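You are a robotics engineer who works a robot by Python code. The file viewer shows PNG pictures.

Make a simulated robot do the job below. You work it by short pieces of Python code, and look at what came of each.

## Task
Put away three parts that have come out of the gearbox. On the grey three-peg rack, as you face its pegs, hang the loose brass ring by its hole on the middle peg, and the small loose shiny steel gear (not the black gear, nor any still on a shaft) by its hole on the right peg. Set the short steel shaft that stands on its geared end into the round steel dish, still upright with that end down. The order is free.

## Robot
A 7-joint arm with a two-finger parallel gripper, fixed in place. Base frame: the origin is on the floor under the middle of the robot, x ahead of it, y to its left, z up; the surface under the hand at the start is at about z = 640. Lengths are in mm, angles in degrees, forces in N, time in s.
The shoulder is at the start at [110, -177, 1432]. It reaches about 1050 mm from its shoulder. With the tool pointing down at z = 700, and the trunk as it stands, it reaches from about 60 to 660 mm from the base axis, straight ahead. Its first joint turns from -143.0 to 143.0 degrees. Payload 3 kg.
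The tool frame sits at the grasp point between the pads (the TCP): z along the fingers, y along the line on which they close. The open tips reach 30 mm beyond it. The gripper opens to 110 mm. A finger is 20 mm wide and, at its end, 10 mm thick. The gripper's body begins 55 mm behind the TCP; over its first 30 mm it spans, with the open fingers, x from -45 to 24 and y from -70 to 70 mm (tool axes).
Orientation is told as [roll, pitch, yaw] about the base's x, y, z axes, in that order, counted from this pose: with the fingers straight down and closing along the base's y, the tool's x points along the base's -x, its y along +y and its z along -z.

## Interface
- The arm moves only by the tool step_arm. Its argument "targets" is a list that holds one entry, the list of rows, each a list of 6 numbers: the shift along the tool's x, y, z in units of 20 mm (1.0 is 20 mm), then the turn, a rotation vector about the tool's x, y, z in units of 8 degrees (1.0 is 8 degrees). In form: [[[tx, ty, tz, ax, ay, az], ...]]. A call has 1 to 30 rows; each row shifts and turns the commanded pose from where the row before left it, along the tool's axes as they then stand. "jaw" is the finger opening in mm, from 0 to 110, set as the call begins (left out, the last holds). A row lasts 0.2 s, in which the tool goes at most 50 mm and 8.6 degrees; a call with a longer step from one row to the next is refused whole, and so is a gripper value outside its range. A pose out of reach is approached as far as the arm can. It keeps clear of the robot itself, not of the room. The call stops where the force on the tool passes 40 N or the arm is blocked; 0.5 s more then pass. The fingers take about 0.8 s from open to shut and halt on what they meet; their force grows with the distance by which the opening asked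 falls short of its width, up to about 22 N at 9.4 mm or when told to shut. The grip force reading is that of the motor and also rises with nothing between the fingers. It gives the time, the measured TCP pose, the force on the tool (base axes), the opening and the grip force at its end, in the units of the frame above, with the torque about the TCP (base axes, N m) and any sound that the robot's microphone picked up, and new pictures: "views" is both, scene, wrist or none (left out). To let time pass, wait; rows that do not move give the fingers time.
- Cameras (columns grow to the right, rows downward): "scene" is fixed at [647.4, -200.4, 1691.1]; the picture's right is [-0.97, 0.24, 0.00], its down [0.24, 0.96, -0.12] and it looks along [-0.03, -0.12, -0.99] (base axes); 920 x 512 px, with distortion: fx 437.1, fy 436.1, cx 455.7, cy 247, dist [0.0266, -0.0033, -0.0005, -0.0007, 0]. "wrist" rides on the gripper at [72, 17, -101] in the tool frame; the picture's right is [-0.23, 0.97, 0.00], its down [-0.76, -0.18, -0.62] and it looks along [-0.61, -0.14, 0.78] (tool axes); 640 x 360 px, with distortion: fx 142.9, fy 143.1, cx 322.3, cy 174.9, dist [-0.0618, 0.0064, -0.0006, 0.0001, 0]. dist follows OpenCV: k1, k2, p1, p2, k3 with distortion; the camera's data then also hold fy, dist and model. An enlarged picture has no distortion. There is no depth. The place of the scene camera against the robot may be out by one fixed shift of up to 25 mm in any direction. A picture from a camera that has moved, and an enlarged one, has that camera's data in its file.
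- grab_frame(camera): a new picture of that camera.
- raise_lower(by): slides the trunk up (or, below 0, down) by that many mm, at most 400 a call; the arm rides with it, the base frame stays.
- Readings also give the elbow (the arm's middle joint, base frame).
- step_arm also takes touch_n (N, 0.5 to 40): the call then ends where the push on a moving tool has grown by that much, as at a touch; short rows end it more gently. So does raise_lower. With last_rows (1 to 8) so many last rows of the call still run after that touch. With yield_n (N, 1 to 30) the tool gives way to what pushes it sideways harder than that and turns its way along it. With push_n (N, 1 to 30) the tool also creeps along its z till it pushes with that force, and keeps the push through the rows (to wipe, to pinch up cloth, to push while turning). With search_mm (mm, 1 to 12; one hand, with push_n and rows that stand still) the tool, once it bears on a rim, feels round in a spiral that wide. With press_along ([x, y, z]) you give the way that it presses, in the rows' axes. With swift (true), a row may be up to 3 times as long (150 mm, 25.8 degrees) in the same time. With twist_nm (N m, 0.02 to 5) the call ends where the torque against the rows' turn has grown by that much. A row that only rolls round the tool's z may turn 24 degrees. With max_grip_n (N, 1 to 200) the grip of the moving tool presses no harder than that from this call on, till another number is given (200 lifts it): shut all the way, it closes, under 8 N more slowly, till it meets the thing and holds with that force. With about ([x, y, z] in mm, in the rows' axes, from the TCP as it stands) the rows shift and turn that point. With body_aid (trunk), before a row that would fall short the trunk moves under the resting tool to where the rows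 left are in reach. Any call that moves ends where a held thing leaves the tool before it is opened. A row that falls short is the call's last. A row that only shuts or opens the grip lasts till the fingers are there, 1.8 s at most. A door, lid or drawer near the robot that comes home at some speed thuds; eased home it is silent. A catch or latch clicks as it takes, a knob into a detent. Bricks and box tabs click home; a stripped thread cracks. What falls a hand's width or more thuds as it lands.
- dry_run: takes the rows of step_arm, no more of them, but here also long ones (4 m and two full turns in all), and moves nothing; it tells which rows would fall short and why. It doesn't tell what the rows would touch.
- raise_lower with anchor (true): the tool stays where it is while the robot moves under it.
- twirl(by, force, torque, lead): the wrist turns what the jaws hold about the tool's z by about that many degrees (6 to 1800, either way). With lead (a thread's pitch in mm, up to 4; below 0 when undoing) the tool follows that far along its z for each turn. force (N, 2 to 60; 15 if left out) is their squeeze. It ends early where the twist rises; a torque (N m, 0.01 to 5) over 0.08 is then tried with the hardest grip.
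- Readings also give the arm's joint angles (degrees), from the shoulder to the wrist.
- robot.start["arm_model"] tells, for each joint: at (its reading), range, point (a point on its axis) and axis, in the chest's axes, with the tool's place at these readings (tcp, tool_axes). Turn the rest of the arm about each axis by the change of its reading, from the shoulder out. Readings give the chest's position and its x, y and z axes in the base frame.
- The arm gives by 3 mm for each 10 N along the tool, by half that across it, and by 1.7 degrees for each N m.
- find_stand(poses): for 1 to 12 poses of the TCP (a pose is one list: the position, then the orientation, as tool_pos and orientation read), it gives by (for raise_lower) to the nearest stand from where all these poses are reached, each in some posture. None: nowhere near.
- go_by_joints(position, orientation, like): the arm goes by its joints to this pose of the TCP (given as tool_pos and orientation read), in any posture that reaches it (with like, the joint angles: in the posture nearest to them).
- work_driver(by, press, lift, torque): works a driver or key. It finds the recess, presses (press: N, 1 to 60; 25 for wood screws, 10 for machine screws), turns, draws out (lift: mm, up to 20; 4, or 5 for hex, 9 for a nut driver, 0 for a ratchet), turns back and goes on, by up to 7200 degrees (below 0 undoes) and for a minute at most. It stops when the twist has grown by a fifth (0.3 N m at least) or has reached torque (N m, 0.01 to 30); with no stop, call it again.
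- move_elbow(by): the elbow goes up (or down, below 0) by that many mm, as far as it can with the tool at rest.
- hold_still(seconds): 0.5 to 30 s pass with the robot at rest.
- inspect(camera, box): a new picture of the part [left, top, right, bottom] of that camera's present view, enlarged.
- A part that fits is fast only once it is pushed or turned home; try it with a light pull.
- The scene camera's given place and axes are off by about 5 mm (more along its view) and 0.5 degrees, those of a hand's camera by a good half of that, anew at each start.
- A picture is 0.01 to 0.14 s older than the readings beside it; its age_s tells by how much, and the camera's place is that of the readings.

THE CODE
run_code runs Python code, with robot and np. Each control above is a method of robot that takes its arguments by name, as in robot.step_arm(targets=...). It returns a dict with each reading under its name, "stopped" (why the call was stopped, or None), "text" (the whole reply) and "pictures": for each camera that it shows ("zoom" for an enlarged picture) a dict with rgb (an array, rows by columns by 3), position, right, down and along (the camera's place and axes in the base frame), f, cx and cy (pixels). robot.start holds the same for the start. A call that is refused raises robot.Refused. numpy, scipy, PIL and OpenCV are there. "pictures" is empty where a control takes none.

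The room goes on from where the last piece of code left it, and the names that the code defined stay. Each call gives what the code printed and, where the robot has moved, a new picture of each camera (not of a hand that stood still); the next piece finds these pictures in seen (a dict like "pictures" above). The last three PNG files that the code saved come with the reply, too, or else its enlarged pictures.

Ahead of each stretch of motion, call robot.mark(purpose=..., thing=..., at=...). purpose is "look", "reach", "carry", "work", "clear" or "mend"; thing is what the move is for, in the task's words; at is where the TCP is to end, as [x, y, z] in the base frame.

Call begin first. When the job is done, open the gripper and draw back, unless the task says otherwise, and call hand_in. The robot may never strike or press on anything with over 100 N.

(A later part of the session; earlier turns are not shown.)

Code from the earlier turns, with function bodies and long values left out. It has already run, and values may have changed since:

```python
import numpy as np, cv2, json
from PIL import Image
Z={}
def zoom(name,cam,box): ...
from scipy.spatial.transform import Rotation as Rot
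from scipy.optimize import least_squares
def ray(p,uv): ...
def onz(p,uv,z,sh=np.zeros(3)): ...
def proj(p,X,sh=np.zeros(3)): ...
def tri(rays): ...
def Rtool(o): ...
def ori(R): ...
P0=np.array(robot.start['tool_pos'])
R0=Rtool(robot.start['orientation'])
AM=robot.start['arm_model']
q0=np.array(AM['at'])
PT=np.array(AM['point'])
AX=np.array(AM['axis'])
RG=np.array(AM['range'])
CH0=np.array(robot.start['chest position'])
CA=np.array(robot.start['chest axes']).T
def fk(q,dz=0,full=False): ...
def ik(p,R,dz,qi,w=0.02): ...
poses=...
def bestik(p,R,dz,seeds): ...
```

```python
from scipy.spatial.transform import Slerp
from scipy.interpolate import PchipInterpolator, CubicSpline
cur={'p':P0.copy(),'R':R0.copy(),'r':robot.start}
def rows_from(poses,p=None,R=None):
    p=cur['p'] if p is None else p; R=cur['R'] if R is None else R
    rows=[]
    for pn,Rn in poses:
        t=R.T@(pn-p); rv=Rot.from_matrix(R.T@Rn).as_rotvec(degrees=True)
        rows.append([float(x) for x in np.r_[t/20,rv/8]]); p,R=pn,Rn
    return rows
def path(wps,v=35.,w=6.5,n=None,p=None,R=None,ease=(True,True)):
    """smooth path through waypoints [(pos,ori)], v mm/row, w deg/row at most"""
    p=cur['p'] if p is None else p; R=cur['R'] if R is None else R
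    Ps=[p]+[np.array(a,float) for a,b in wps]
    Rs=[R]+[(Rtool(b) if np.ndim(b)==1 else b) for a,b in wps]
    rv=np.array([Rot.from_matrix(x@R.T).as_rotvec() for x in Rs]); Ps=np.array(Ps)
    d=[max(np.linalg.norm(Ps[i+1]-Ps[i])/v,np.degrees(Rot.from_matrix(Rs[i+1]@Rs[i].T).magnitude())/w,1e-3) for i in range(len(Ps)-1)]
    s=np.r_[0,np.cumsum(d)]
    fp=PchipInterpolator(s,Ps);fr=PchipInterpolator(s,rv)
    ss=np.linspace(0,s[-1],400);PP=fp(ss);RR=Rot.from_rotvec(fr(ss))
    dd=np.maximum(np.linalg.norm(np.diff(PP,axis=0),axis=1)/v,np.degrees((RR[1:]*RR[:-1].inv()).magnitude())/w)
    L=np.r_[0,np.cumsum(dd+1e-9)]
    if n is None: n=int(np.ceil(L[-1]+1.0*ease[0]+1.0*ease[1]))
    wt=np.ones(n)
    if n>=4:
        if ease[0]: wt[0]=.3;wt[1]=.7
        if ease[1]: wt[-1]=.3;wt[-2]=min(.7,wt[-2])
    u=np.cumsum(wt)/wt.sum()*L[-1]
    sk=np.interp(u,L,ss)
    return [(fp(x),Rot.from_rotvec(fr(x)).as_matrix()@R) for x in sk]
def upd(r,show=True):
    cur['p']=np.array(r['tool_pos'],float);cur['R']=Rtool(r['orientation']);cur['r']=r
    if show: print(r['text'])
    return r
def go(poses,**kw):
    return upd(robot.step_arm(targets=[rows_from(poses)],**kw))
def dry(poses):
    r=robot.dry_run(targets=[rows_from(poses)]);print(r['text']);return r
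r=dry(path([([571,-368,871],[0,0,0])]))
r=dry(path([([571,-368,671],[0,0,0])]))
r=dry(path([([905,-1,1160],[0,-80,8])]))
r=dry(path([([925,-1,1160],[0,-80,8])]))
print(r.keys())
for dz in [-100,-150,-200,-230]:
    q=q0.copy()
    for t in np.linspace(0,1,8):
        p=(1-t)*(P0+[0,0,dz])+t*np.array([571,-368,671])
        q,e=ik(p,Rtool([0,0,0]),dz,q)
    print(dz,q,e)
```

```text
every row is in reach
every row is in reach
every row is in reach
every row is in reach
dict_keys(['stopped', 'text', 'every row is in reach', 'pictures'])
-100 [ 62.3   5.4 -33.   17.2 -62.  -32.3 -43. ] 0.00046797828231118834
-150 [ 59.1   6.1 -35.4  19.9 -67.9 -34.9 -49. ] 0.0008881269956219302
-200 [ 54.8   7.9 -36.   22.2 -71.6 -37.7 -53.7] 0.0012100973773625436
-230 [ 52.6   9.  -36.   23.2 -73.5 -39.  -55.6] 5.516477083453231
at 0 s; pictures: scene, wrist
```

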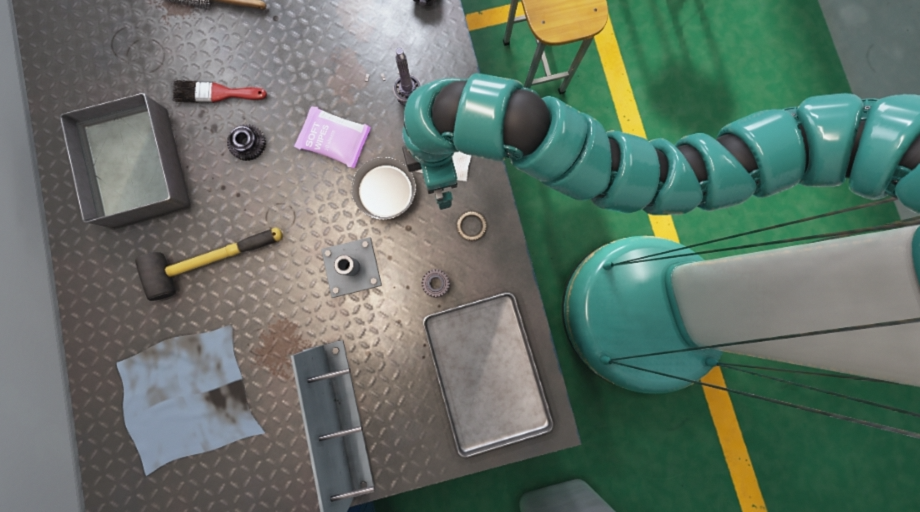

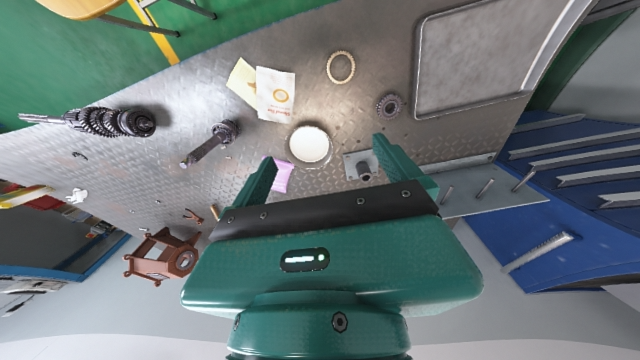

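```python
def sh(wps,dz): return [(np.array(a,float)-[0,0,dz],b) for a,b in wps]
for dz in [-200,-230,-260,-300,-340]:
    for xe in [910,925]:
        w1=path(sh([([571,-368,715],[0,0,0]),([571,-368,671],[0,0,0])],dz),n=6)
        w2=path(sh([([575,-366,705],[0,-2,0]),([700,-220,770],[0,-40,4]),([835,-12,780],[0,-80,8]),([xe,-1,765],[0,-80,8])],dz),p=w1[-1][0],R=w1[-1][1],n=22)
        print(dz,xe,end=' ');dry(w1+w2)
for x in [930,940,950,960]:
    print(x,end=' ');dry(path([([x,-1,1160],[0,-80,8])]))
```

```text
-200 910 would fall short: row 1, 2, 3 (row 1: joint 3, 6 at its end (1 is at the shoulder); short by 10.0 mm and 0.0 degrees; another posture of the arm reaches the last pose; with body_aid the robot looks for a place from which the rows are in reach)
-200 925 would fall short: row 1, 2, 3 (row 1: joint 3, 6 at its end (1 is at the shoulder); short by 10.0 mm and 0.0 degrees; another posture of the arm reaches the last pose; with body_aid the robot looks for a place from which the rows are in reach)
-230 910 would fall short: row 1, 2, 3 (row 1: joint 3, 6 at its end (1 is at the shoulder); short by 10.0 mm and 0.0 degrees; another posture of the arm reaches the last pose; with body_aid the robot looks for a place from which the rows are in reach)
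-230 925 would fall short: row 1, 2, 3 (row 1: joint 3, 6 at its end (1 is at the shoulder); short by 10.0 mm and 0.0 degrees; another posture of the arm reaches the last pose; with body_aid the robot looks for a place from which the rows are in reach)
-260 910 would fall short: row 1, 2, 3, 4 (row 1: joint 3, 6 at its end (1 is at the shoulder); short by 10.0 mm and 0.0 degrees; another posture of the arm reaches the last pose; with body_aid the robot looks for a place from which the rows are in reach)
-260 925 would fall short: row 1, 2, 3, 4 (row 1: joint 3, 6 at its end (1 is at the shoulder); short by 10.0 mm and 0.0 degrees; another posture of the arm reaches the last pose; with body_aid the robot looks for a place from which the rows are in reach)
-300 910 would fall short: row 1, 2, 3, 4 (row 1: joint 3, 6 at its end (1 is at the shoulder); short by 11.0 mm and 0.0 degrees; another posture of the arm reaches the last pose; with body_aid the robot looks for a place from which the rows are in reach)
-300 925 would fall short: row 1, 2, 3, 4 (row 1: joint 3, 6 at its end (1 is at the shoulder); short by 11.0 mm and 0.0 degrees; another posture of the arm reaches the last pose; with body_aid the robot looks for a place from which the rows are in reach)
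-340 910 would fall short: row 1, 2, 3, 4 (row 1: joint 3, 6 at its end (1 is at the shoulder); short by 13.0 mm and 0.0 degrees; another posture of the arm reaches the last pose; with body_aid the robot looks for a place from which the rows are in reach)
-340 925 would fall short: row 1, 2, 3, 4 (row 1: joint 3, 6 at its end (1 is at the shoulder); short by 13.0 mm and 0.0 degrees; another posture of the arm reaches the last pose; with body_aid the robot looks for a place from which the rows are in reach)
930 every row is in reach
940 every row is in reach
950 every row is in reach
960 every row is in reach
at 0 s; pictures: scene, wrist
```

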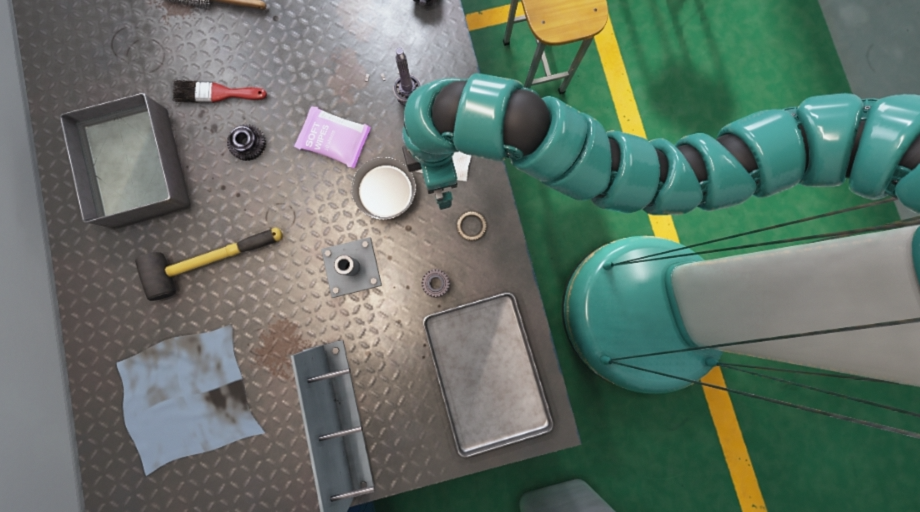

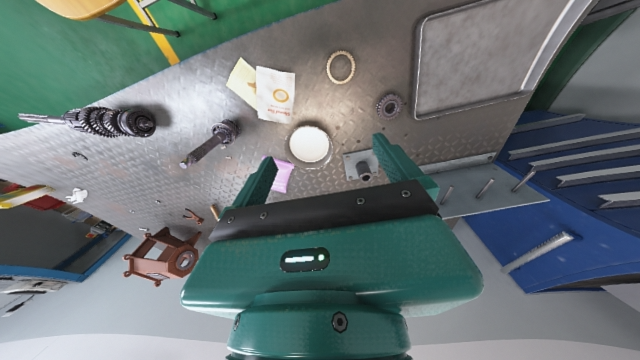

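```python
def ok(poses):
    r=robot.dry_run(targets=[rows_from(poses)]); return r['text']
for dz in [-120,-160,-200,-240]:
    res=[]
    for xe in [900,915,930,945,960]:
        t=ok(path(sh([([620,-400,700],[0,-5,0]),([700,-220,770],[0,-40,4]),([835,-12,780],[0,-80,8]),([xe,-1,765],[0,-80,8])],dz),n=25))
        res.append((xe,t[:60]))
    print(dz,res)
    res=[]
    for xe in [915,930,945,960]:
        t=ok(path(sh([([690,-250,671],[0,0,0]),([760,-180,770],[0,-40,0]),([835,-116,785],[0,-84,0]),([xe,-116,775],[0,-84,0])],dz),n=25))
        res.append((xe,t[:60]))
    print('   R',res)
    for pt in [-45,-60,-75]:
        t=ok(path(sh([([590,-600,850],[0,pt,-45]),([642,-722,780],[0,pt,-45]),([642,-722,850],[0,pt,-45]),([752,-502,850],[0,pt,-27]),([752,-502,785],[0,pt,-27])],dz),n=28))
        print('   shaft',pt,t[:200])
```

```text
-120 [(900, 'every row is in reach'), (915, "would fall short: row 25 (row 25: the arm can't take that po"), (930, "would fall short: row 24, 25 (row 24: the arm can't take tha"), (945, "would fall short: row 24, 25 (row 24: the arm can't take tha"), (960, "would fall short: row 23, 24, 25 (row 23: the arm can't take")]
   R [(915, 'every row is in reach'), (930, "would fall short: row 25 (row 25: the arm can't take that po"), (945, "would fall short: row 24, 25 (row 24: the arm can't take tha"), (960, "would fall short: row 24, 25 (row 24: the arm can't take tha")]
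   shaft -45 every row is in reach
   shaft -60 every row is in reach
   shaft -75 every row is in reach
-160 [(900, 'every row is in reach'), (915, 'every row is in reach'), (930, 'every row is in reach'), (945, "would fall short: row 25 (row 25: the arm can't take that po"), (960, 'would fall short: row 24, 25 (row 24: joint 5 at its end (1 ')]
   R [(915, 'every row is in reach'), (930, 'every row is in reach'), (945, 'every row is in reach'), (960, "would fall short: row 25 (row 25: the arm can't take that po")]
   shaft -45 every row is in reach
   shaft -60 every row is in reach
   shaft -75 every row is in reach
-200 [(900, 'every row is in reach'), (915, 'every row is in reach'), (930, 'every row is in reach'), (945, "would fall short: row 24 (row 24: the arm can't take that po"), (960, "would fall short: row 24 (row 24: the arm can't take that po")]
   R [(915, 'every row is in reach'), (930, 'every row is in reach'), (945, 'every row is in reach'), (960, "would fall short: row 24 (row 24: the arm can't take that po")]
   shaft -45 every row is in reach
   shaft -60 every row is in reach
   shaft -75 every row is in reach
-240 [(900, 'every row is in reach'), (915, 'every row is in reach'), (930, 'every row is in reach'), (945, 'every row is in reach'), (960, 'every row is in reach')]
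   R [(915, 'every row is in reach'), (930, 'every row is in reach'), (945, 'every row is in reach'), (960, 'every row is in reach')]
   shaft -45 would fall short: row 1 (row 1: joint 3, 6 at its end (1 is at the shoulder); short by 5.0 mm and 1.0 degrees; another posture of the arm reaches the last pose; with body_aid the robot looks for a pla
   shaft -60 every row is in reach
   shaft -75 every row is in reach
at 0 s; pictures: scene, wrist
```

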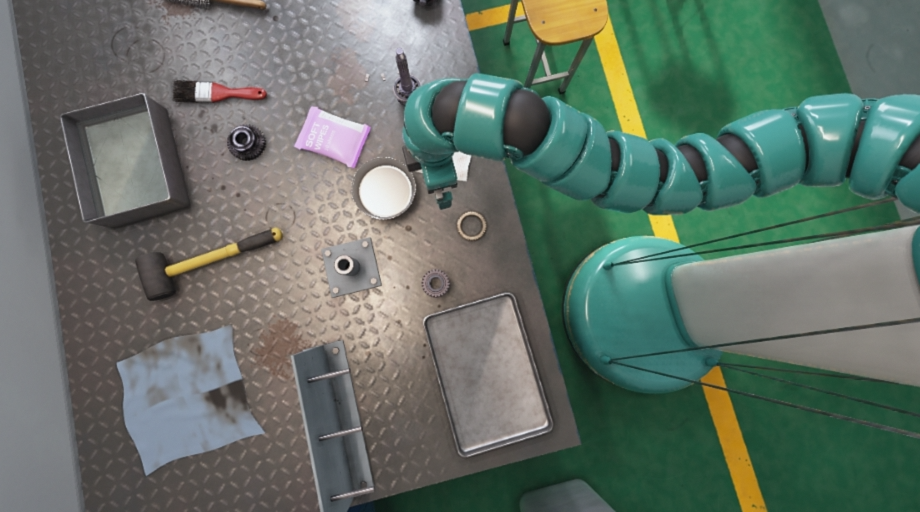

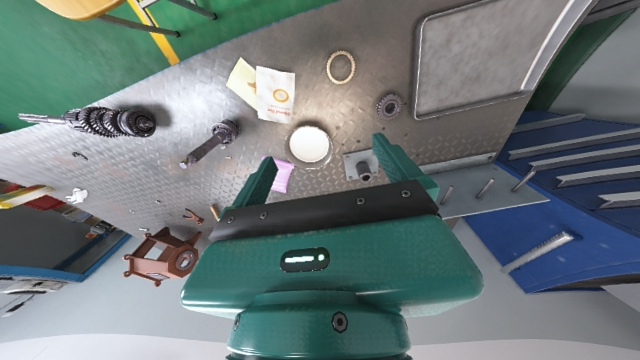

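```python
w=path([([571,-368,888],[0,0,0])],v=35)
t=ok(w);print(len(w),t)
if t.startswith('every'):
    robot.mark(purpose='reach',thing='loose brass ring',at=[571,-368,671])
    r=go(w,jaw=94,views='wrist')
    W={}; W['a']=r['pictures']['wrist']
    zoom('wa_parts','wrist',[290,60,480,190])
    zoom('wa_shaft','wrist',[150,130,290,220])
    zoom('wa_rack','wrist',[400,180,560,270])
```

```text
6 every row is in reach
time: 2.8
tool_pos: [567.3, -363.9, 890.1]
orientation: [0.2, 0.0, 0.0]
wrist_force: [-0.1, 0.3, 0.0]
torque: [0.02, 0.01, 0.01]
opening: 94.1
grip_force: 0.0
joint angles: [47.9, 8.6, -35.5, 23.0, -72.0, -38.8, -49.9]
elbow: [425.9, -199.2, 1095.0]
joints allow a turn about the tool's z of: [220.0, -120.0]
trunk travel left (down, up): [-719.0, 171.0]
chest position: [2.1, -2.7, 1326.7]
chest axes: [[1.0, 0.0, -0.0016], [0.0, 1.0, 0.0018], [0.0016, -0.0018, 1.0]]
wa_parts (358, 640, 3) {'position': array([ 493.7, -347.4,  990.7]), 'right': array([0.2, 1. , 0. ]), 'down': array([ 0.8, -0.2,  0.6]), 'along': array([ 0.6, -0.1, -0.8]), 'f': 353.5, 'cx': 142.9, 'cy': 317.7, 'age_s': 0.097}
wa_shaft (358, 640, 3) {'position': array([ 493.7, -347.4,  990.7]), 'right': array([0.2, 1. , 0. ]), 'down': array([ 0.8, -0.2,  0.6]), 'along': array([ 0.6, -0.1, -0.8]), 'f': 516.2, 'cx': 722.5, 'cy': 177.9, 'age_s': 0.097}
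wa_rack (358, 640, 3) {'position': array([ 493.7, -347.4,  990.7]), 'right': array([0.2, 1. , 0. ]), 'down': array([ 0.8, -0.2,  0.6]), 'along': array([ 0.6, -0.1, -0.8]), 'f': 457.3, 'cx': -253.5, 'cy': -8.4, 'age_s': 0.097}
at 3 s; pictures: scene, wrist, wa_parts.png, wa_shaft.png, wa_rack.png
```

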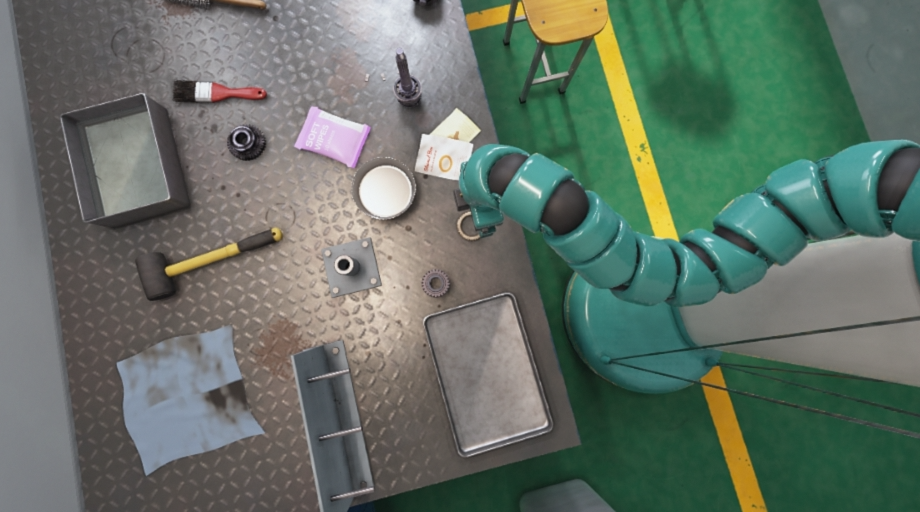

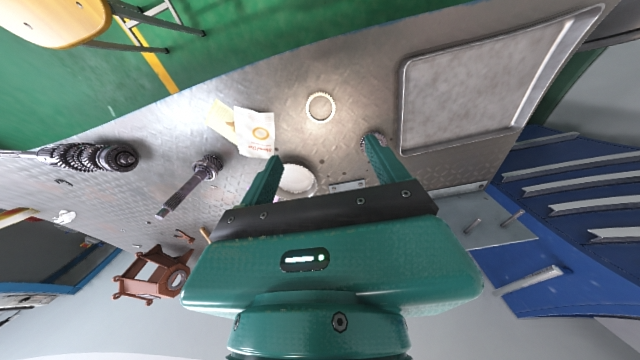

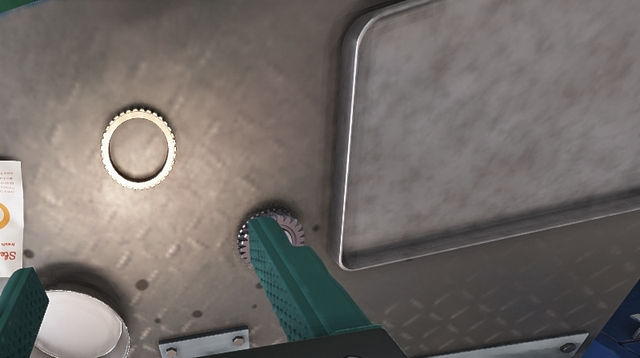

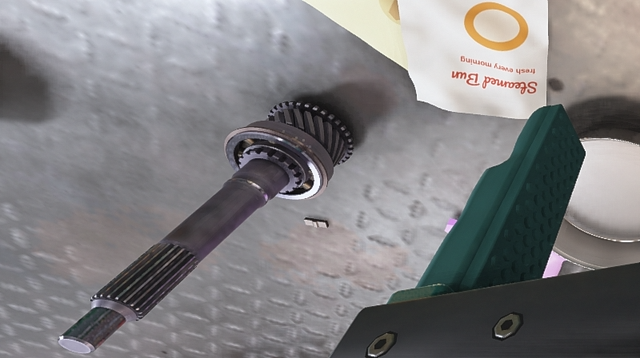

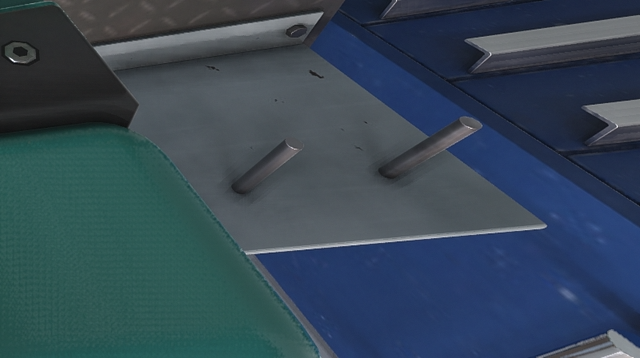

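```python
print('ring',tri([ray(Z['w_parts'],(293,82)),ray(Z['wa_parts'],(139,149))]),onz(Z['wa_parts'],(139,149),648),onz(Z['w_parts'],(293,82),648))
zoom('s_shaft2','scene',[375,45,440,115])
r=upd(robot.raise_lower(by=-185))
W['b']=robot.grab_frame(camera='wrist')['pictures']['wrist']
zoom('wb_ring','wrist',[260,90,400,200])
zoom('wb_shaft','wrist',[90,170,290,300])
```

```text
ring (array([ 570.6, -368.9,  642.3]), [0.6, 0.6]) [ 569.8 -368.1  648. ] [ 570.1 -370.   648. ]
s_shaft2 (511, 920, 3) {'position': array([ 647.4, -200.4, 1691.1]), 'right': array([-1. ,  0.2,  0. ]), 'down': array([ 0.2,  1. , -0.1]), 'along': array([-0. , -0.1, -1. ]), 'f': 3214.7, 'cx': 812.8, 'cy': 1480.0, 'age_s': 0.095}
time: 5.0
tool_pos: [567.5, -364.0, 830.1]
orientation: [0.2, 0.0, 0.0]
wrist_force: [0.2, 0.1, -0.1]
torque: [0.0, 0.0, 0.01]
opening: 94.1
grip_force: 0.1
joint angles: [47.2, 8.3, -33.9, 23.0, -68.7, -38.6, -49.2]
elbow: [425.7, -199.5, 1039.0]
out of reach, approached as far as the arm can: row 1
trunk travel left (down, up): [-675.0, 215.0]
chest position: [2.4, -2.0, 1282.5]
chest axes: [[1.0, 0.0, -0.0016], [0.0, 1.0, 0.0018], [0.0016, -0.0018, 1.0]]
wb_ring (358, 640, 3) {'position': array([ 495.1, -347.6,  930.3]), 'right': array([0.2, 1. , 0. ]), 'down': array([ 0.8, -0.2,  0.6]), 'along': array([ 0.6, -0.1, -0.8]), 'f': 450.1, 'cx': 294.1, 'cy': 277.7, 'age_s': 0.088}
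wb_shaft (358, 640, 3) {'position': array([ 495.1, -347.6,  930.3]), 'right': array([0.2, 1. , 0. ]), 'down': array([ 0.8, -0.2,  0.6]), 'along': array([ 0.6, -0.1, -0.8]), 'f': 334.8, 'cx': 678.4, 'cy': 12.5, 'age_s': 0.088}
at 5 s; pictures: scene, wrist, s_shaft2.png, wb_ring.png, wb_shaft.png
```

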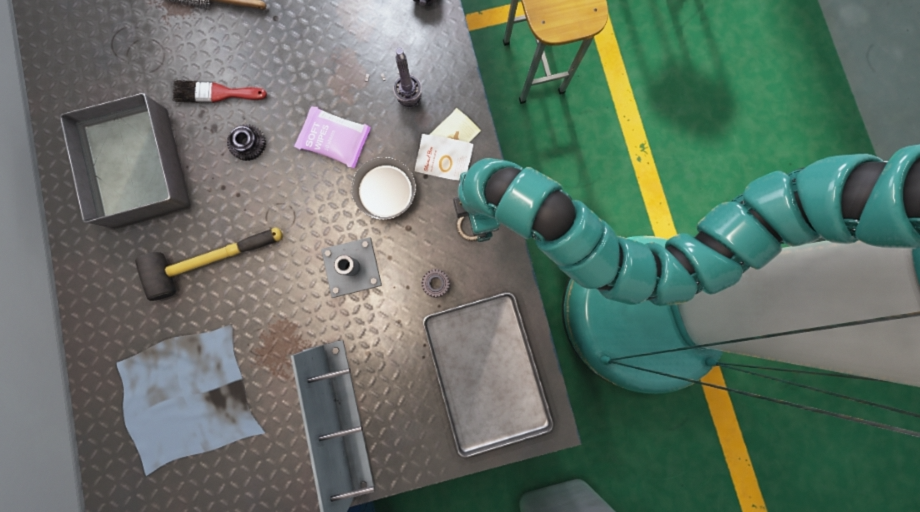

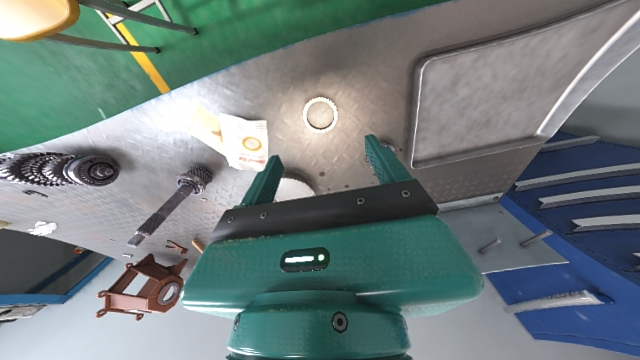

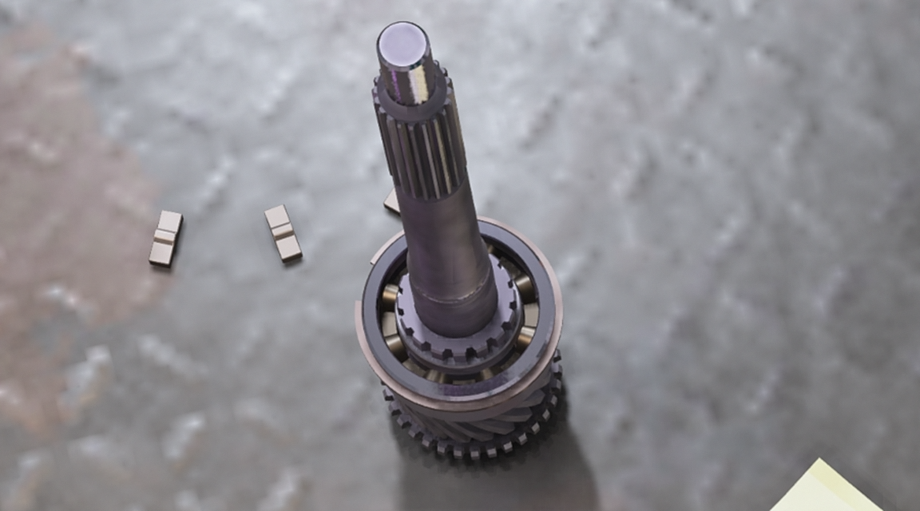

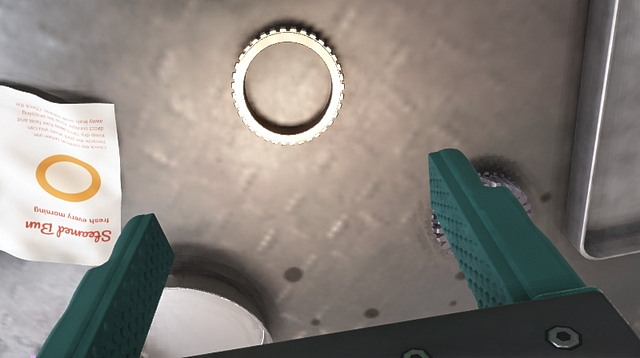

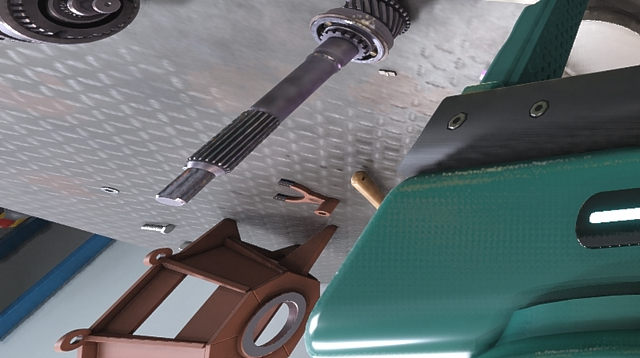

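```python
print(r['stopped'], {k:v for k,v in r.items() if k not in('text','pictures')})
print(ok(path([([570,-368,700],[0,0,0])])))
print(ok(path([([570,-368,671],[0,0,0])])))
for xe in [900,915,930]:
    print(xe,ok(path([([570,-368,700],[0,0,0]),([700,-220,770],[0,-40,4]),([835,-12,780],[0,-80,8]),([xe,-1,765],[0,-80,8])],n=28)))
print('ring',tri([ray(Z['w_parts'],(293,82)),ray(Z['wa_parts'],(139,149)),ray(Z['wb_ring'],(288,86))]),onz(Z['wb_ring'],(288,86),648))
```

```text
None {'stopped': None, 'time': 5.0, 'tool_pos': [567.5, -364.0, 830.1], 'orientation': [0.2, 0.0, 0.0], 'wrist_force': [0.2, 0.1, -0.1], 'torque': [0.0, 0.0, 0.01], 'opening': 94.1, 'grip_force': 0.1, 'joint angles': [47.2, 8.3, -33.9, 23.0, -68.7, -38.6, -49.2], 'elbow': [425.7, -199.5, 1039.0], 'out of reach, approached as far as the arm can': 'row 1', 'trunk travel left (down, up)': [-675.0, 215.0], 'chest position': [2.4, -2.0, 1282.5], 'chest axes': [[1.0, 0.0, -0.0016], [0.0, 1.0, 0.0018], [0.0016, -0.0018, 1.0]]}
every row is in reach
every row is in reach
900 would fall short: row 27, 28 (row 27: the arm can't take that pose from this posture; short by 20.0 mm and 0.0 degrees; the last pose is in reach with the trunk moved by -100.0 mm; with body_aid the robot looks for a place from which the rows are in reach)
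915 would fall short: row 26, 27, 28 (row 26: the arm can't take that pose from this posture; short by 14.0 mm and 0.0 degrees; the last pose is in reach with the trunk moved by -100.0 mm; with body_aid the robot looks for a place from which the rows are in reach)
930 would fall short: row 26, 27, 28 (row 26: the arm can't take that pose from this posture; short by 27.0 mm and 0.0 degrees; the last pose is in reach with the trunk moved by -150.0 mm; with body_aid the robot looks for a place from which the rows are in reach)
ring (array([ 570.7, -368.8,  643.2]), [0.8, 0.4, 0.4]) [ 569.7 -368.3  648. ]
at 5 s; pictures: scene, wrist
```

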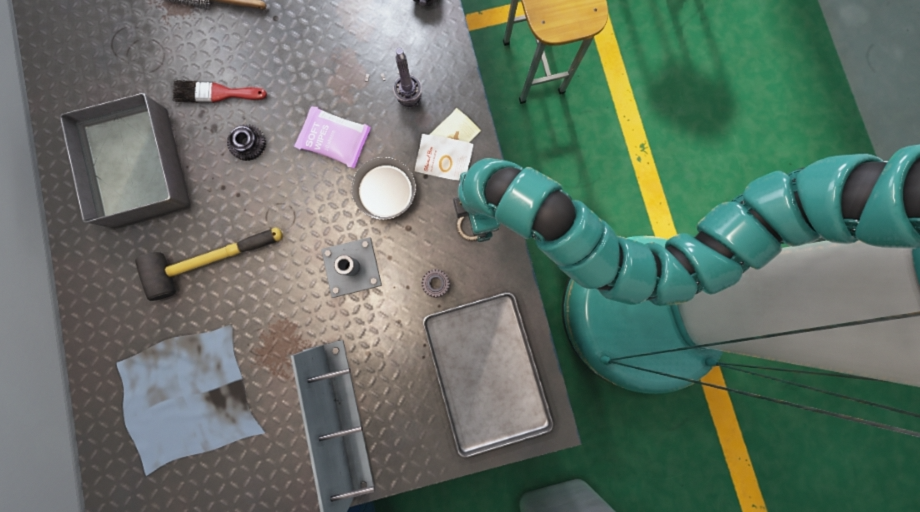

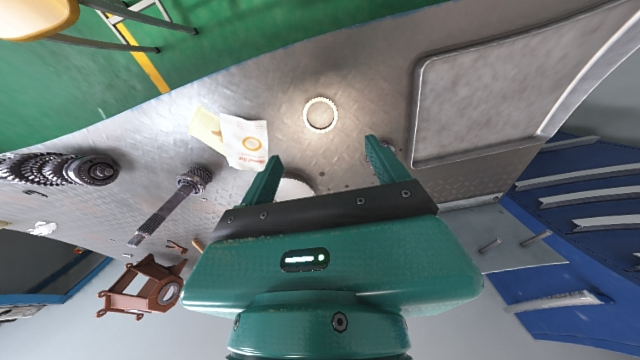

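```python
robot.mark(purpose='reach',thing='loose brass ring',at=[571,-368,671])
r=upd(robot.raise_lower(by=-130))
W['c']=robot.grab_frame(camera='wrist')['pictures']['wrist']
zoom('wc_ring','wrist',[250,90,400,210])
```

```text
time: 7.1
tool_pos: [567.1, -365.0, 700.3]
orientation: [0.2, 0.0, 0.0]
wrist_force: [-0.7, -0.4, -0.5]
torque: [0.0, 0.03, -0.03]
opening: 94.1
grip_force: 0.0
joint angles: [47.2, 8.3, -33.9, 23.0, -68.8, -38.6, -49.2]
elbow: [425.5, -200.2, 906.6]
trunk travel left (down, up): [-545.0, 345.0]
chest position: [0.2, -2.3, 1152.0]
chest axes: [[1.0, 0.0, -0.0016], [0.0, 1.0, 0.0018], [0.0016, -0.0018, 1.0]]
wc_ring (358, 640, 3) {'position': array([ 493.3, -346.5,  801.3]), 'right': array([0.2, 1. , 0. ]), 'down': array([ 0.8, -0.2,  0.6]), 'along': array([ 0.6, -0.1, -0.8]), 'f': 412.9, 'cx': 311.6, 'cy': 254.6, 'age_s': 0.09}
at 7 s; pictures: scene, wrist, wc_ring.png
```

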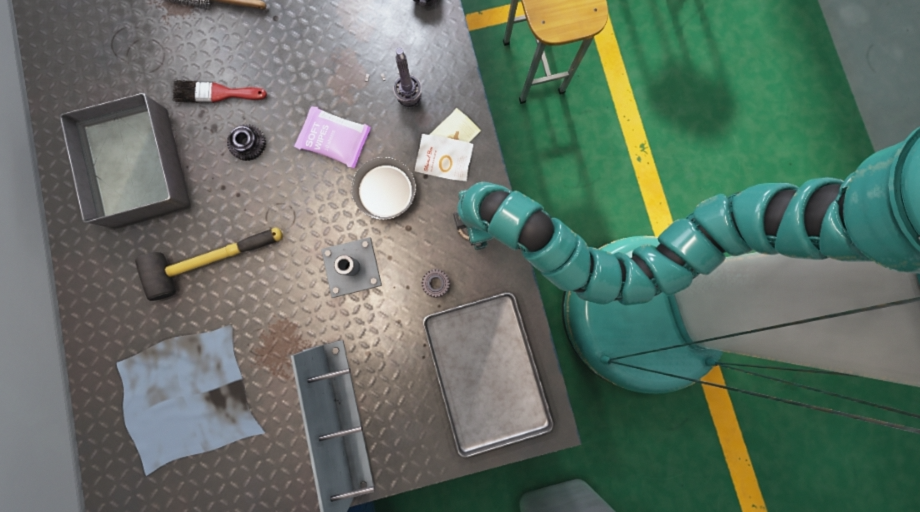

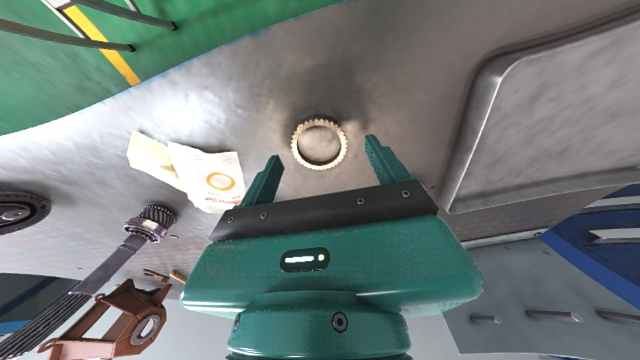

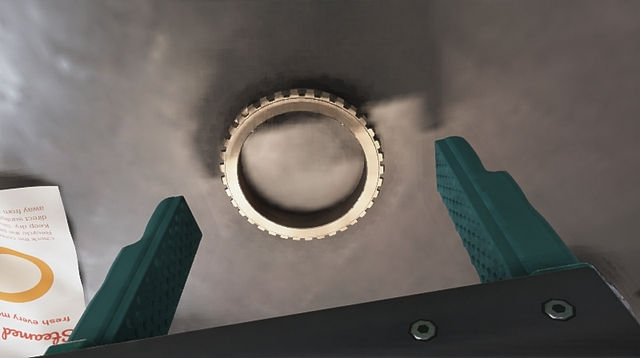

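```python
def circ(c,r,n=(0,0,1),k=72):
    n=np.array(n,float);n/=np.linalg.norm(n)
    a=np.cross(n,[0,1,0.01]);a/=np.linalg.norm(a);b=np.cross(n,a)
    t=np.linspace(0,2*np.pi,k+1)
    return np.array(c)+r*(np.outer(np.cos(t),a)+np.outer(np.sin(t),b))
def over(name,curves,out='ov.png',S=2,shf=np.zeros(3),p=None):
    p=Z[name] if p is None else p
    im=cv2.resize(np.ascontiguousarray(p['rgb']),None,fx=S,fy=S,interpolation=cv2.INTER_CUBIC)
    cols=[(255,0,0),(0,255,0),(0,200,255),(255,255,0),(255,0,255)]
    for i,c in enumerate(curves):
        uv=(proj(p,c,shf)+0.5)*S-0.5
        if len(uv)==1: cv2.circle(im,tuple(np.round(uv[0]).astype(int)),3,cols[i%5],-1)
        else: cv2.polylines(im,[np.round(uv*16).astype(np.int32)],False,cols[i%5],1,cv2.LINE_AA,4)
    Image.fromarray(im).save(out)
zoom('wc_ring2','wrist',[280,110,360,178])
zoom('wc_rack','wrist',[455,285,640,360])
def tl(pts): return cur['p']+np.array(pts,float)@cur['R'].T
h=94.1/2
fing=[tl([(10,s*h,0),(10,s*h,30),(-10,s*h,30),(-10,s*h,0)]) for s in(1,-1)]
over('wc_ring',[circ([570.5,-368.5,646],27.5),circ([570.5,-368.5,646],35)]+fing)
```

```text
wc_ring2 (358, 640, 3) {'position': array([ 493.3, -346.5,  801.3]), 'right': array([0.2, 1. , 0. ]), 'down': array([ 0.8, -0.2,  0.6]), 'along': array([ 0.6, -0.1, -0.8]), 'f': 741.0, 'cx': 332.3, 'cy': 342.1, 'age_s': 0.09}
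wc_rack (358, 640, 3) {'position': array([ 493.3, -346.5,  801.3]), 'right': array([0.2, 1. , 0. ]), 'down': array([ 0.8, -0.2,  0.6]), 'along': array([ 0.6, -0.1, -0.8]), 'f': 427.6, 'cx': -436.3, 'cy': -296.9, 'age_s': 0.09}
at 7 s; pictures: wc_ring2.png, wc_rack.png, ov.png
```

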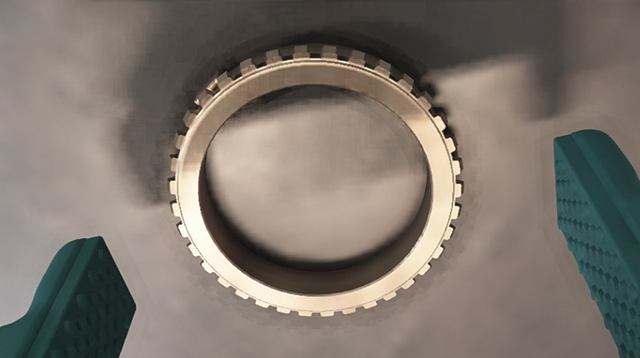

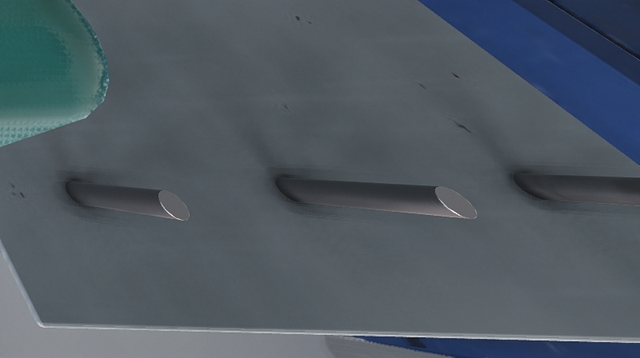

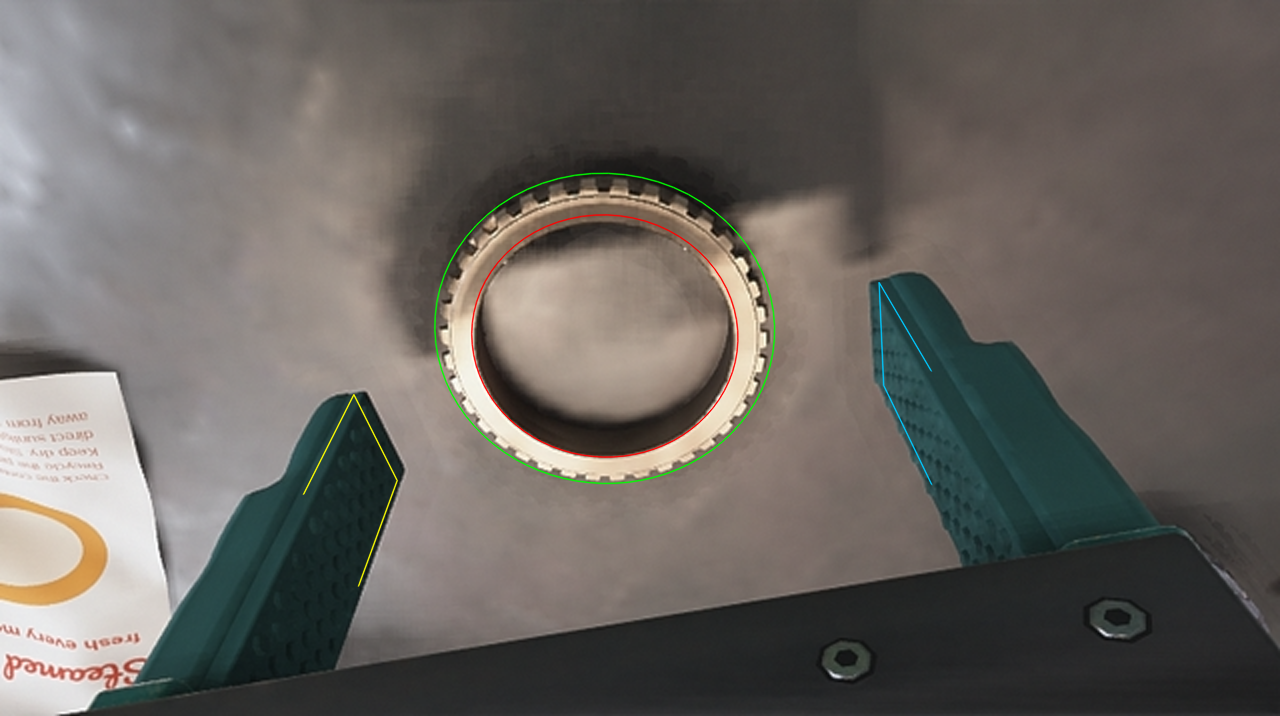

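```python
def fitcirc(obs,x0,fixr=None):
    def f(x):
        res=[]
        for nm,pts in obs:
            for uv in pts:
                X=onz(Z[nm],uv,x[2]); res.append(np.hypot(*(X[:2]-x[:2]))-(x[3] if fixr is None else fixr))
        return res
    s=least_squares(f,x0); return s.x,np.round(s.fun,1)
def ringpts(nm,c,z,r0,r1,sign=1,k=36):
    g=cv2.GaussianBlur(Z[nm]['rgb'].astype(np.float32).mean(2),(0,0),0.8)
    from scipy.ndimage import map_coordinates
    out=[]
    for a in np.linspace(0,2*np.pi,k,endpoint=False):
        rr=np.linspace(r0,r1,60)
        uv=proj(Z[nm],np.stack([c[0]+rr*np.cos(a),c[1]+rr*np.sin(a),0*rr+z],1))
        v=map_coordinates(g,[uv[:,1],uv[:,0]],order=1);d=sign*np.gradient(v)
        i=np.argmax(d)
        if 2<i<57: out.append(uv[i])
    return out
obs=[(nm,ringpts(nm,[571.5,-368.5],642,24,30.5)) for nm in['w_parts','wa_parts','wb_ring','wc_ring2']]
def f(x):
    return [np.hypot(*(onz(Z[nm],uv,x[2])[:2]-x[:2]))-x[3] for nm,pts in obs for uv in pts]
s=least_squares(f,[571,-368,642,27],loss='soft_l1',f_scale=0.3);print(s.x,np.std(s.fun))
for o in obs:
    s=least_squares(lambda x:[np.hypot(*(onz(Z[o[0]],uv,642)[:2]-x[:2]))-x[2] for uv in o[1]],[571,-368,27],loss='soft_l1',f_scale=0.3);print(o[0],np.round(s.x,2).tolist())
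pts=ringpts('s_ring',[566.7,-365.3],642,24,30.5)
s=least_squares(lambda x:[np.hypot(*(onz(Z['s_ring'],uv,642)[:2]-x[:2]))-x[2] for uv in pts],[567,-365,27],loss='soft_l1',f_scale=0.3);print('scene',np.round(s.x,2).tolist())
print('pegM',tri([ray(Z['w_rack'],(311,173)),ray(Z['wa_rack'],(294,144)),ray(Z['wc_rack'],(456,203))]))
print('pegR',tri([ray(Z['w_rack'],(141,198)),ray(Z['wc_rack'],(174,205))]))
S0=np.array([4,-3,0])
def sray(nm,uv):
    o,d=ray(Z[nm],uv);return o+S0,d
print('pegM',tri([sray('s_rack',(518,278)),ray(Z['w_rack'],(311,173)),ray(Z['wa_rack'],(294,144)),ray(Z['wc_rack'],(456,203))]))
print('pegR',tri([sray('s_rack',(485,116)),ray(Z['w_rack'],(141,198)),ray(Z['wc_rack'],(174,205))]))
print('pegMb',tri([sray('s_rack',(403,305)),ray(Z['w_rack'],(246,239)),ray(Z['wa_rack'],(240,187)),ray(Z['wc_rack'],(293,188))]))
print('pegRb',tri([sray('s_rack',(370,143)),ray(Z['w_rack'],(101,260)),ray(Z['wc_rack'],(78,192))]))
print('key1',tri([sray('s_top',(237,360)),ray(Z['w_shaft'],(372,253)),ray(Z['wa_shaft'],(316,223)),ray(Z['wb_shaft'],(388,73))]))
over('wc_ring2',[circ([572,-368.5,642],27.3),circ([572,-368.5,634],27.3),circ([572,-368.5,642],34.8)])
```

```text
[ 572.7 -369.8  642.5   27.6] 1.1066587969134687
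w_parts [572.29, -370.61, 27.46]
wa_parts [572.65, -369.89, 27.56]
wb_ring [573.76, -369.66, 27.51]
wc_ring2 [572.57, -369.26, 28.11]
scene [566.99, -365.42, 27.93]
pegM (array([887.8, -10.8, 790.5]), [0.3, 0.4, 0.2])
pegR (array([ 887.4, -122.8,  789.9]), [0.2, 0.2])
pegM (array([893.1,  -5.2, 788.4]), [1.7, 2.1, 1.0, 1.9])
pegR (array([ 892.1, -118.7,  788.3]), [1.7, 2.0, 1.8])
pegMb (array([977.5,  -4. , 779.3]), [1.1, 2.1, 0.6, 2.0])
pegRb (array([ 977.7, -118.3,  780.2]), [0.9, 1.8, 1.3])
key1 (array([ 736.3, -801.9,  631.1]), [2.9, 1.4, 0.5, 2.9])
at 7 s; pictures: ov.png
```

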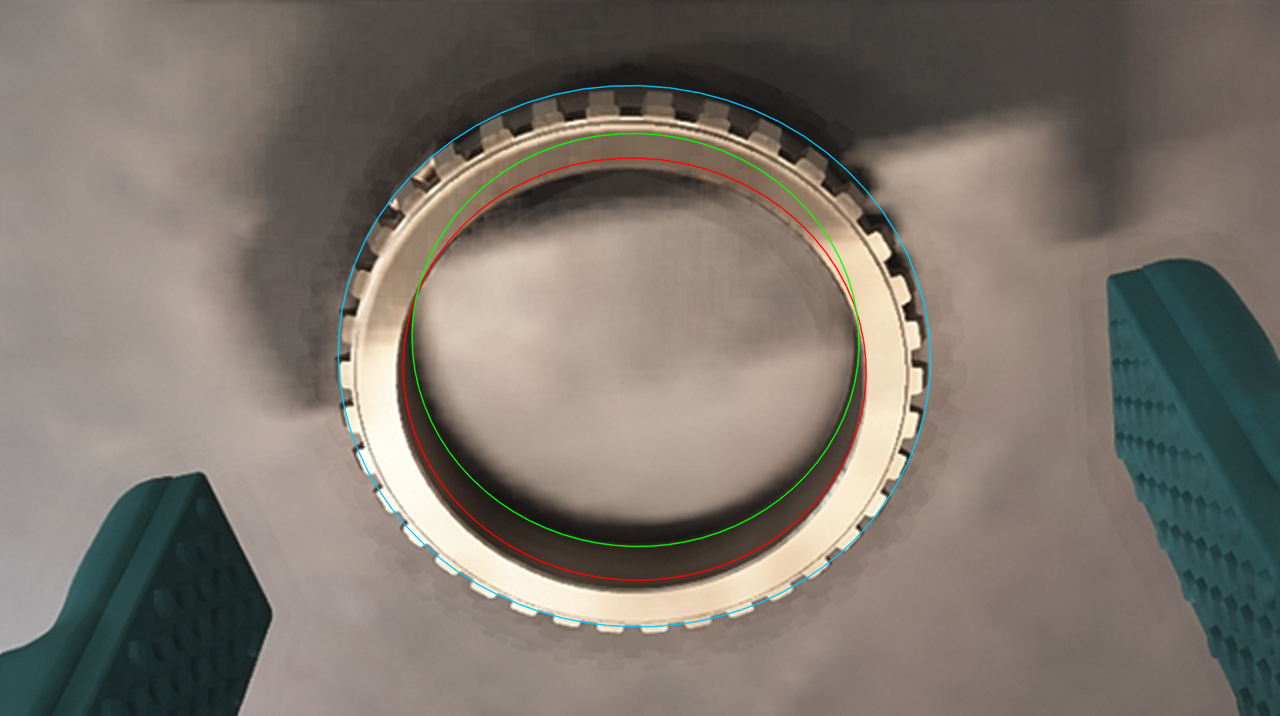

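```python
Rd=Rtool([0,0,0])
p=cur['p'];tg=np.array([573,-369.5,671.])
w=[(p+(tg-p)*np.array([min(1,t*1.5),min(1,t*1.5),t]),Rd) for t in np.linspace(0,1,7)[1:]]
w+=[(tg-[0,0,1.3*i],Rd) for i in range(1,9)]
w+=[(w[-1][0]+[0,0,1.0],Rd)]
robot.mark(purpose='reach',thing='loose brass ring',at=[573,-369.5,666])
r=go(w,jaw=86,touch_n=3,last_rows=1)
zoom('wd_ring','wrist',[260,105,390,205])
```

```text
time: 9.7
tool_pos: [572.9, -369.4, 671.9]
orientation: [0.1, 0.2, -0.1]
wrist_force: [-0.6, 1.3, -0.6]
torque: [0.01, 0.0, -0.04]
opening: 85.9
grip_force: 0.1
joint angles: [49.2, 8.2, -32.8, 22.0, -64.8, -37.9, -47.1]
elbow: [427.4, -212.0, 882.4]
joints allow a turn about the tool's z of: [210.0, -120.0]
a touch in row 8; it went on from row 15
trunk travel left (down, up): [-535.0, 355.0]
chest position: [2.8, -1.6, 1142.2]
chest axes: [[1.0, 0.0, -0.0016], [0.0, 1.0, 0.0018], [0.0016, -0.0018, 1.0]]
wd_ring (358, 640, 3) {'position': array([ 499.7, -351.2,  772.9]), 'right': array([0.2, 1. , 0. ]), 'down': array([ 0.8, -0.2,  0.6]), 'along': array([ 0.6, -0.1, -0.8]), 'f': 500.4, 'cx': 310.0, 'cy': 251.2, 'age_s': 0.097}
at 10 s; pictures: scene, wrist, wd_ring.png
```

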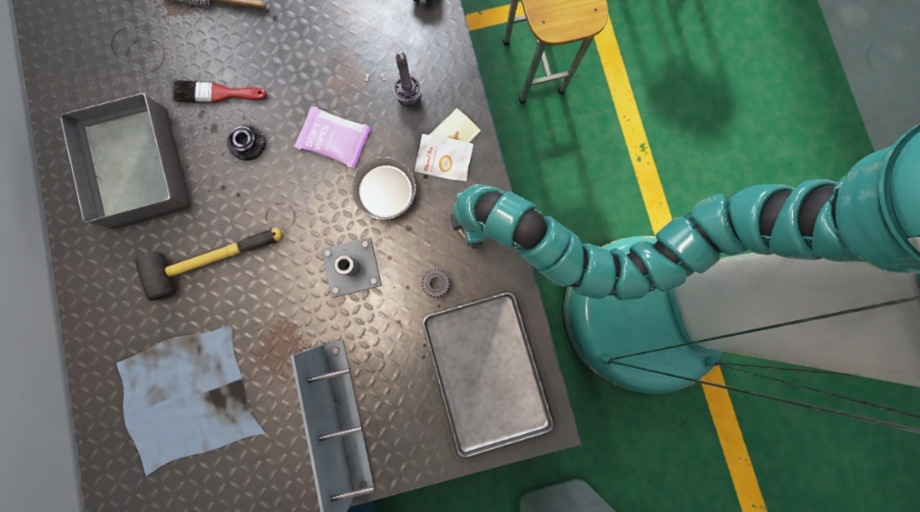

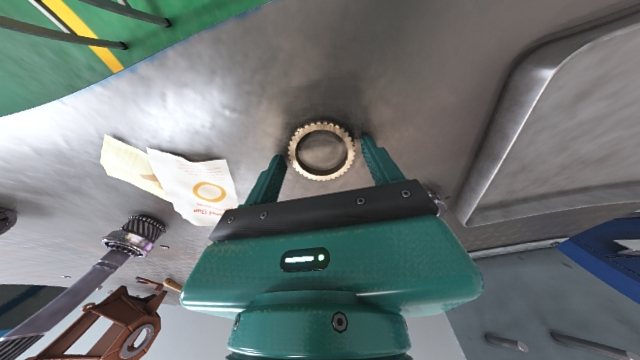

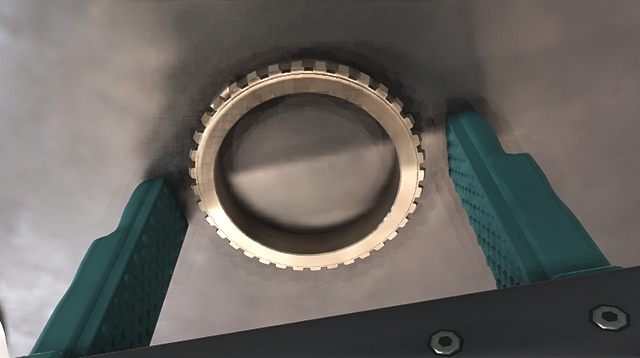

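```python
zoom('wd_L','wrist',[265,145,305,185])
zoom('wd_R','wrist',[345,122,385,162])
h=cur['r']['opening']/2
fing=[tl([(10,s*h,0),(10,s*h,30),(-10,s*h,30),(-10,s*h,0)]) for s in(1,-1)]
over('wd_ring',[circ([573,-369.5,643],27.6),circ([573,-369.5,634],27.6)]+fing)
```

```text
wd_L (358, 640, 3) {'position': array([ 499.7, -351.2,  772.9]), 'right': array([0.2, 1. , 0. ]), 'down': array([ 0.8, -0.2,  0.6]), 'along': array([ 0.6, -0.1, -0.8]), 'f': 1268.6, 'cx': 654.5, 'cy': 268.1, 'age_s': 0.097}
wd_R (358, 640, 3) {'position': array([ 499.7, -351.2,  772.9]), 'right': array([0.2, 1. , 0. ]), 'down': array([ 0.8, -0.2,  0.6]), 'along': array([ 0.6, -0.1, -0.8]), 'f': 1250.4, 'cx': -59.5, 'cy': 471.2, 'age_s': 0.097}
at 10 s; pictures: wd_L.png, wd_R.png, ov.png
```

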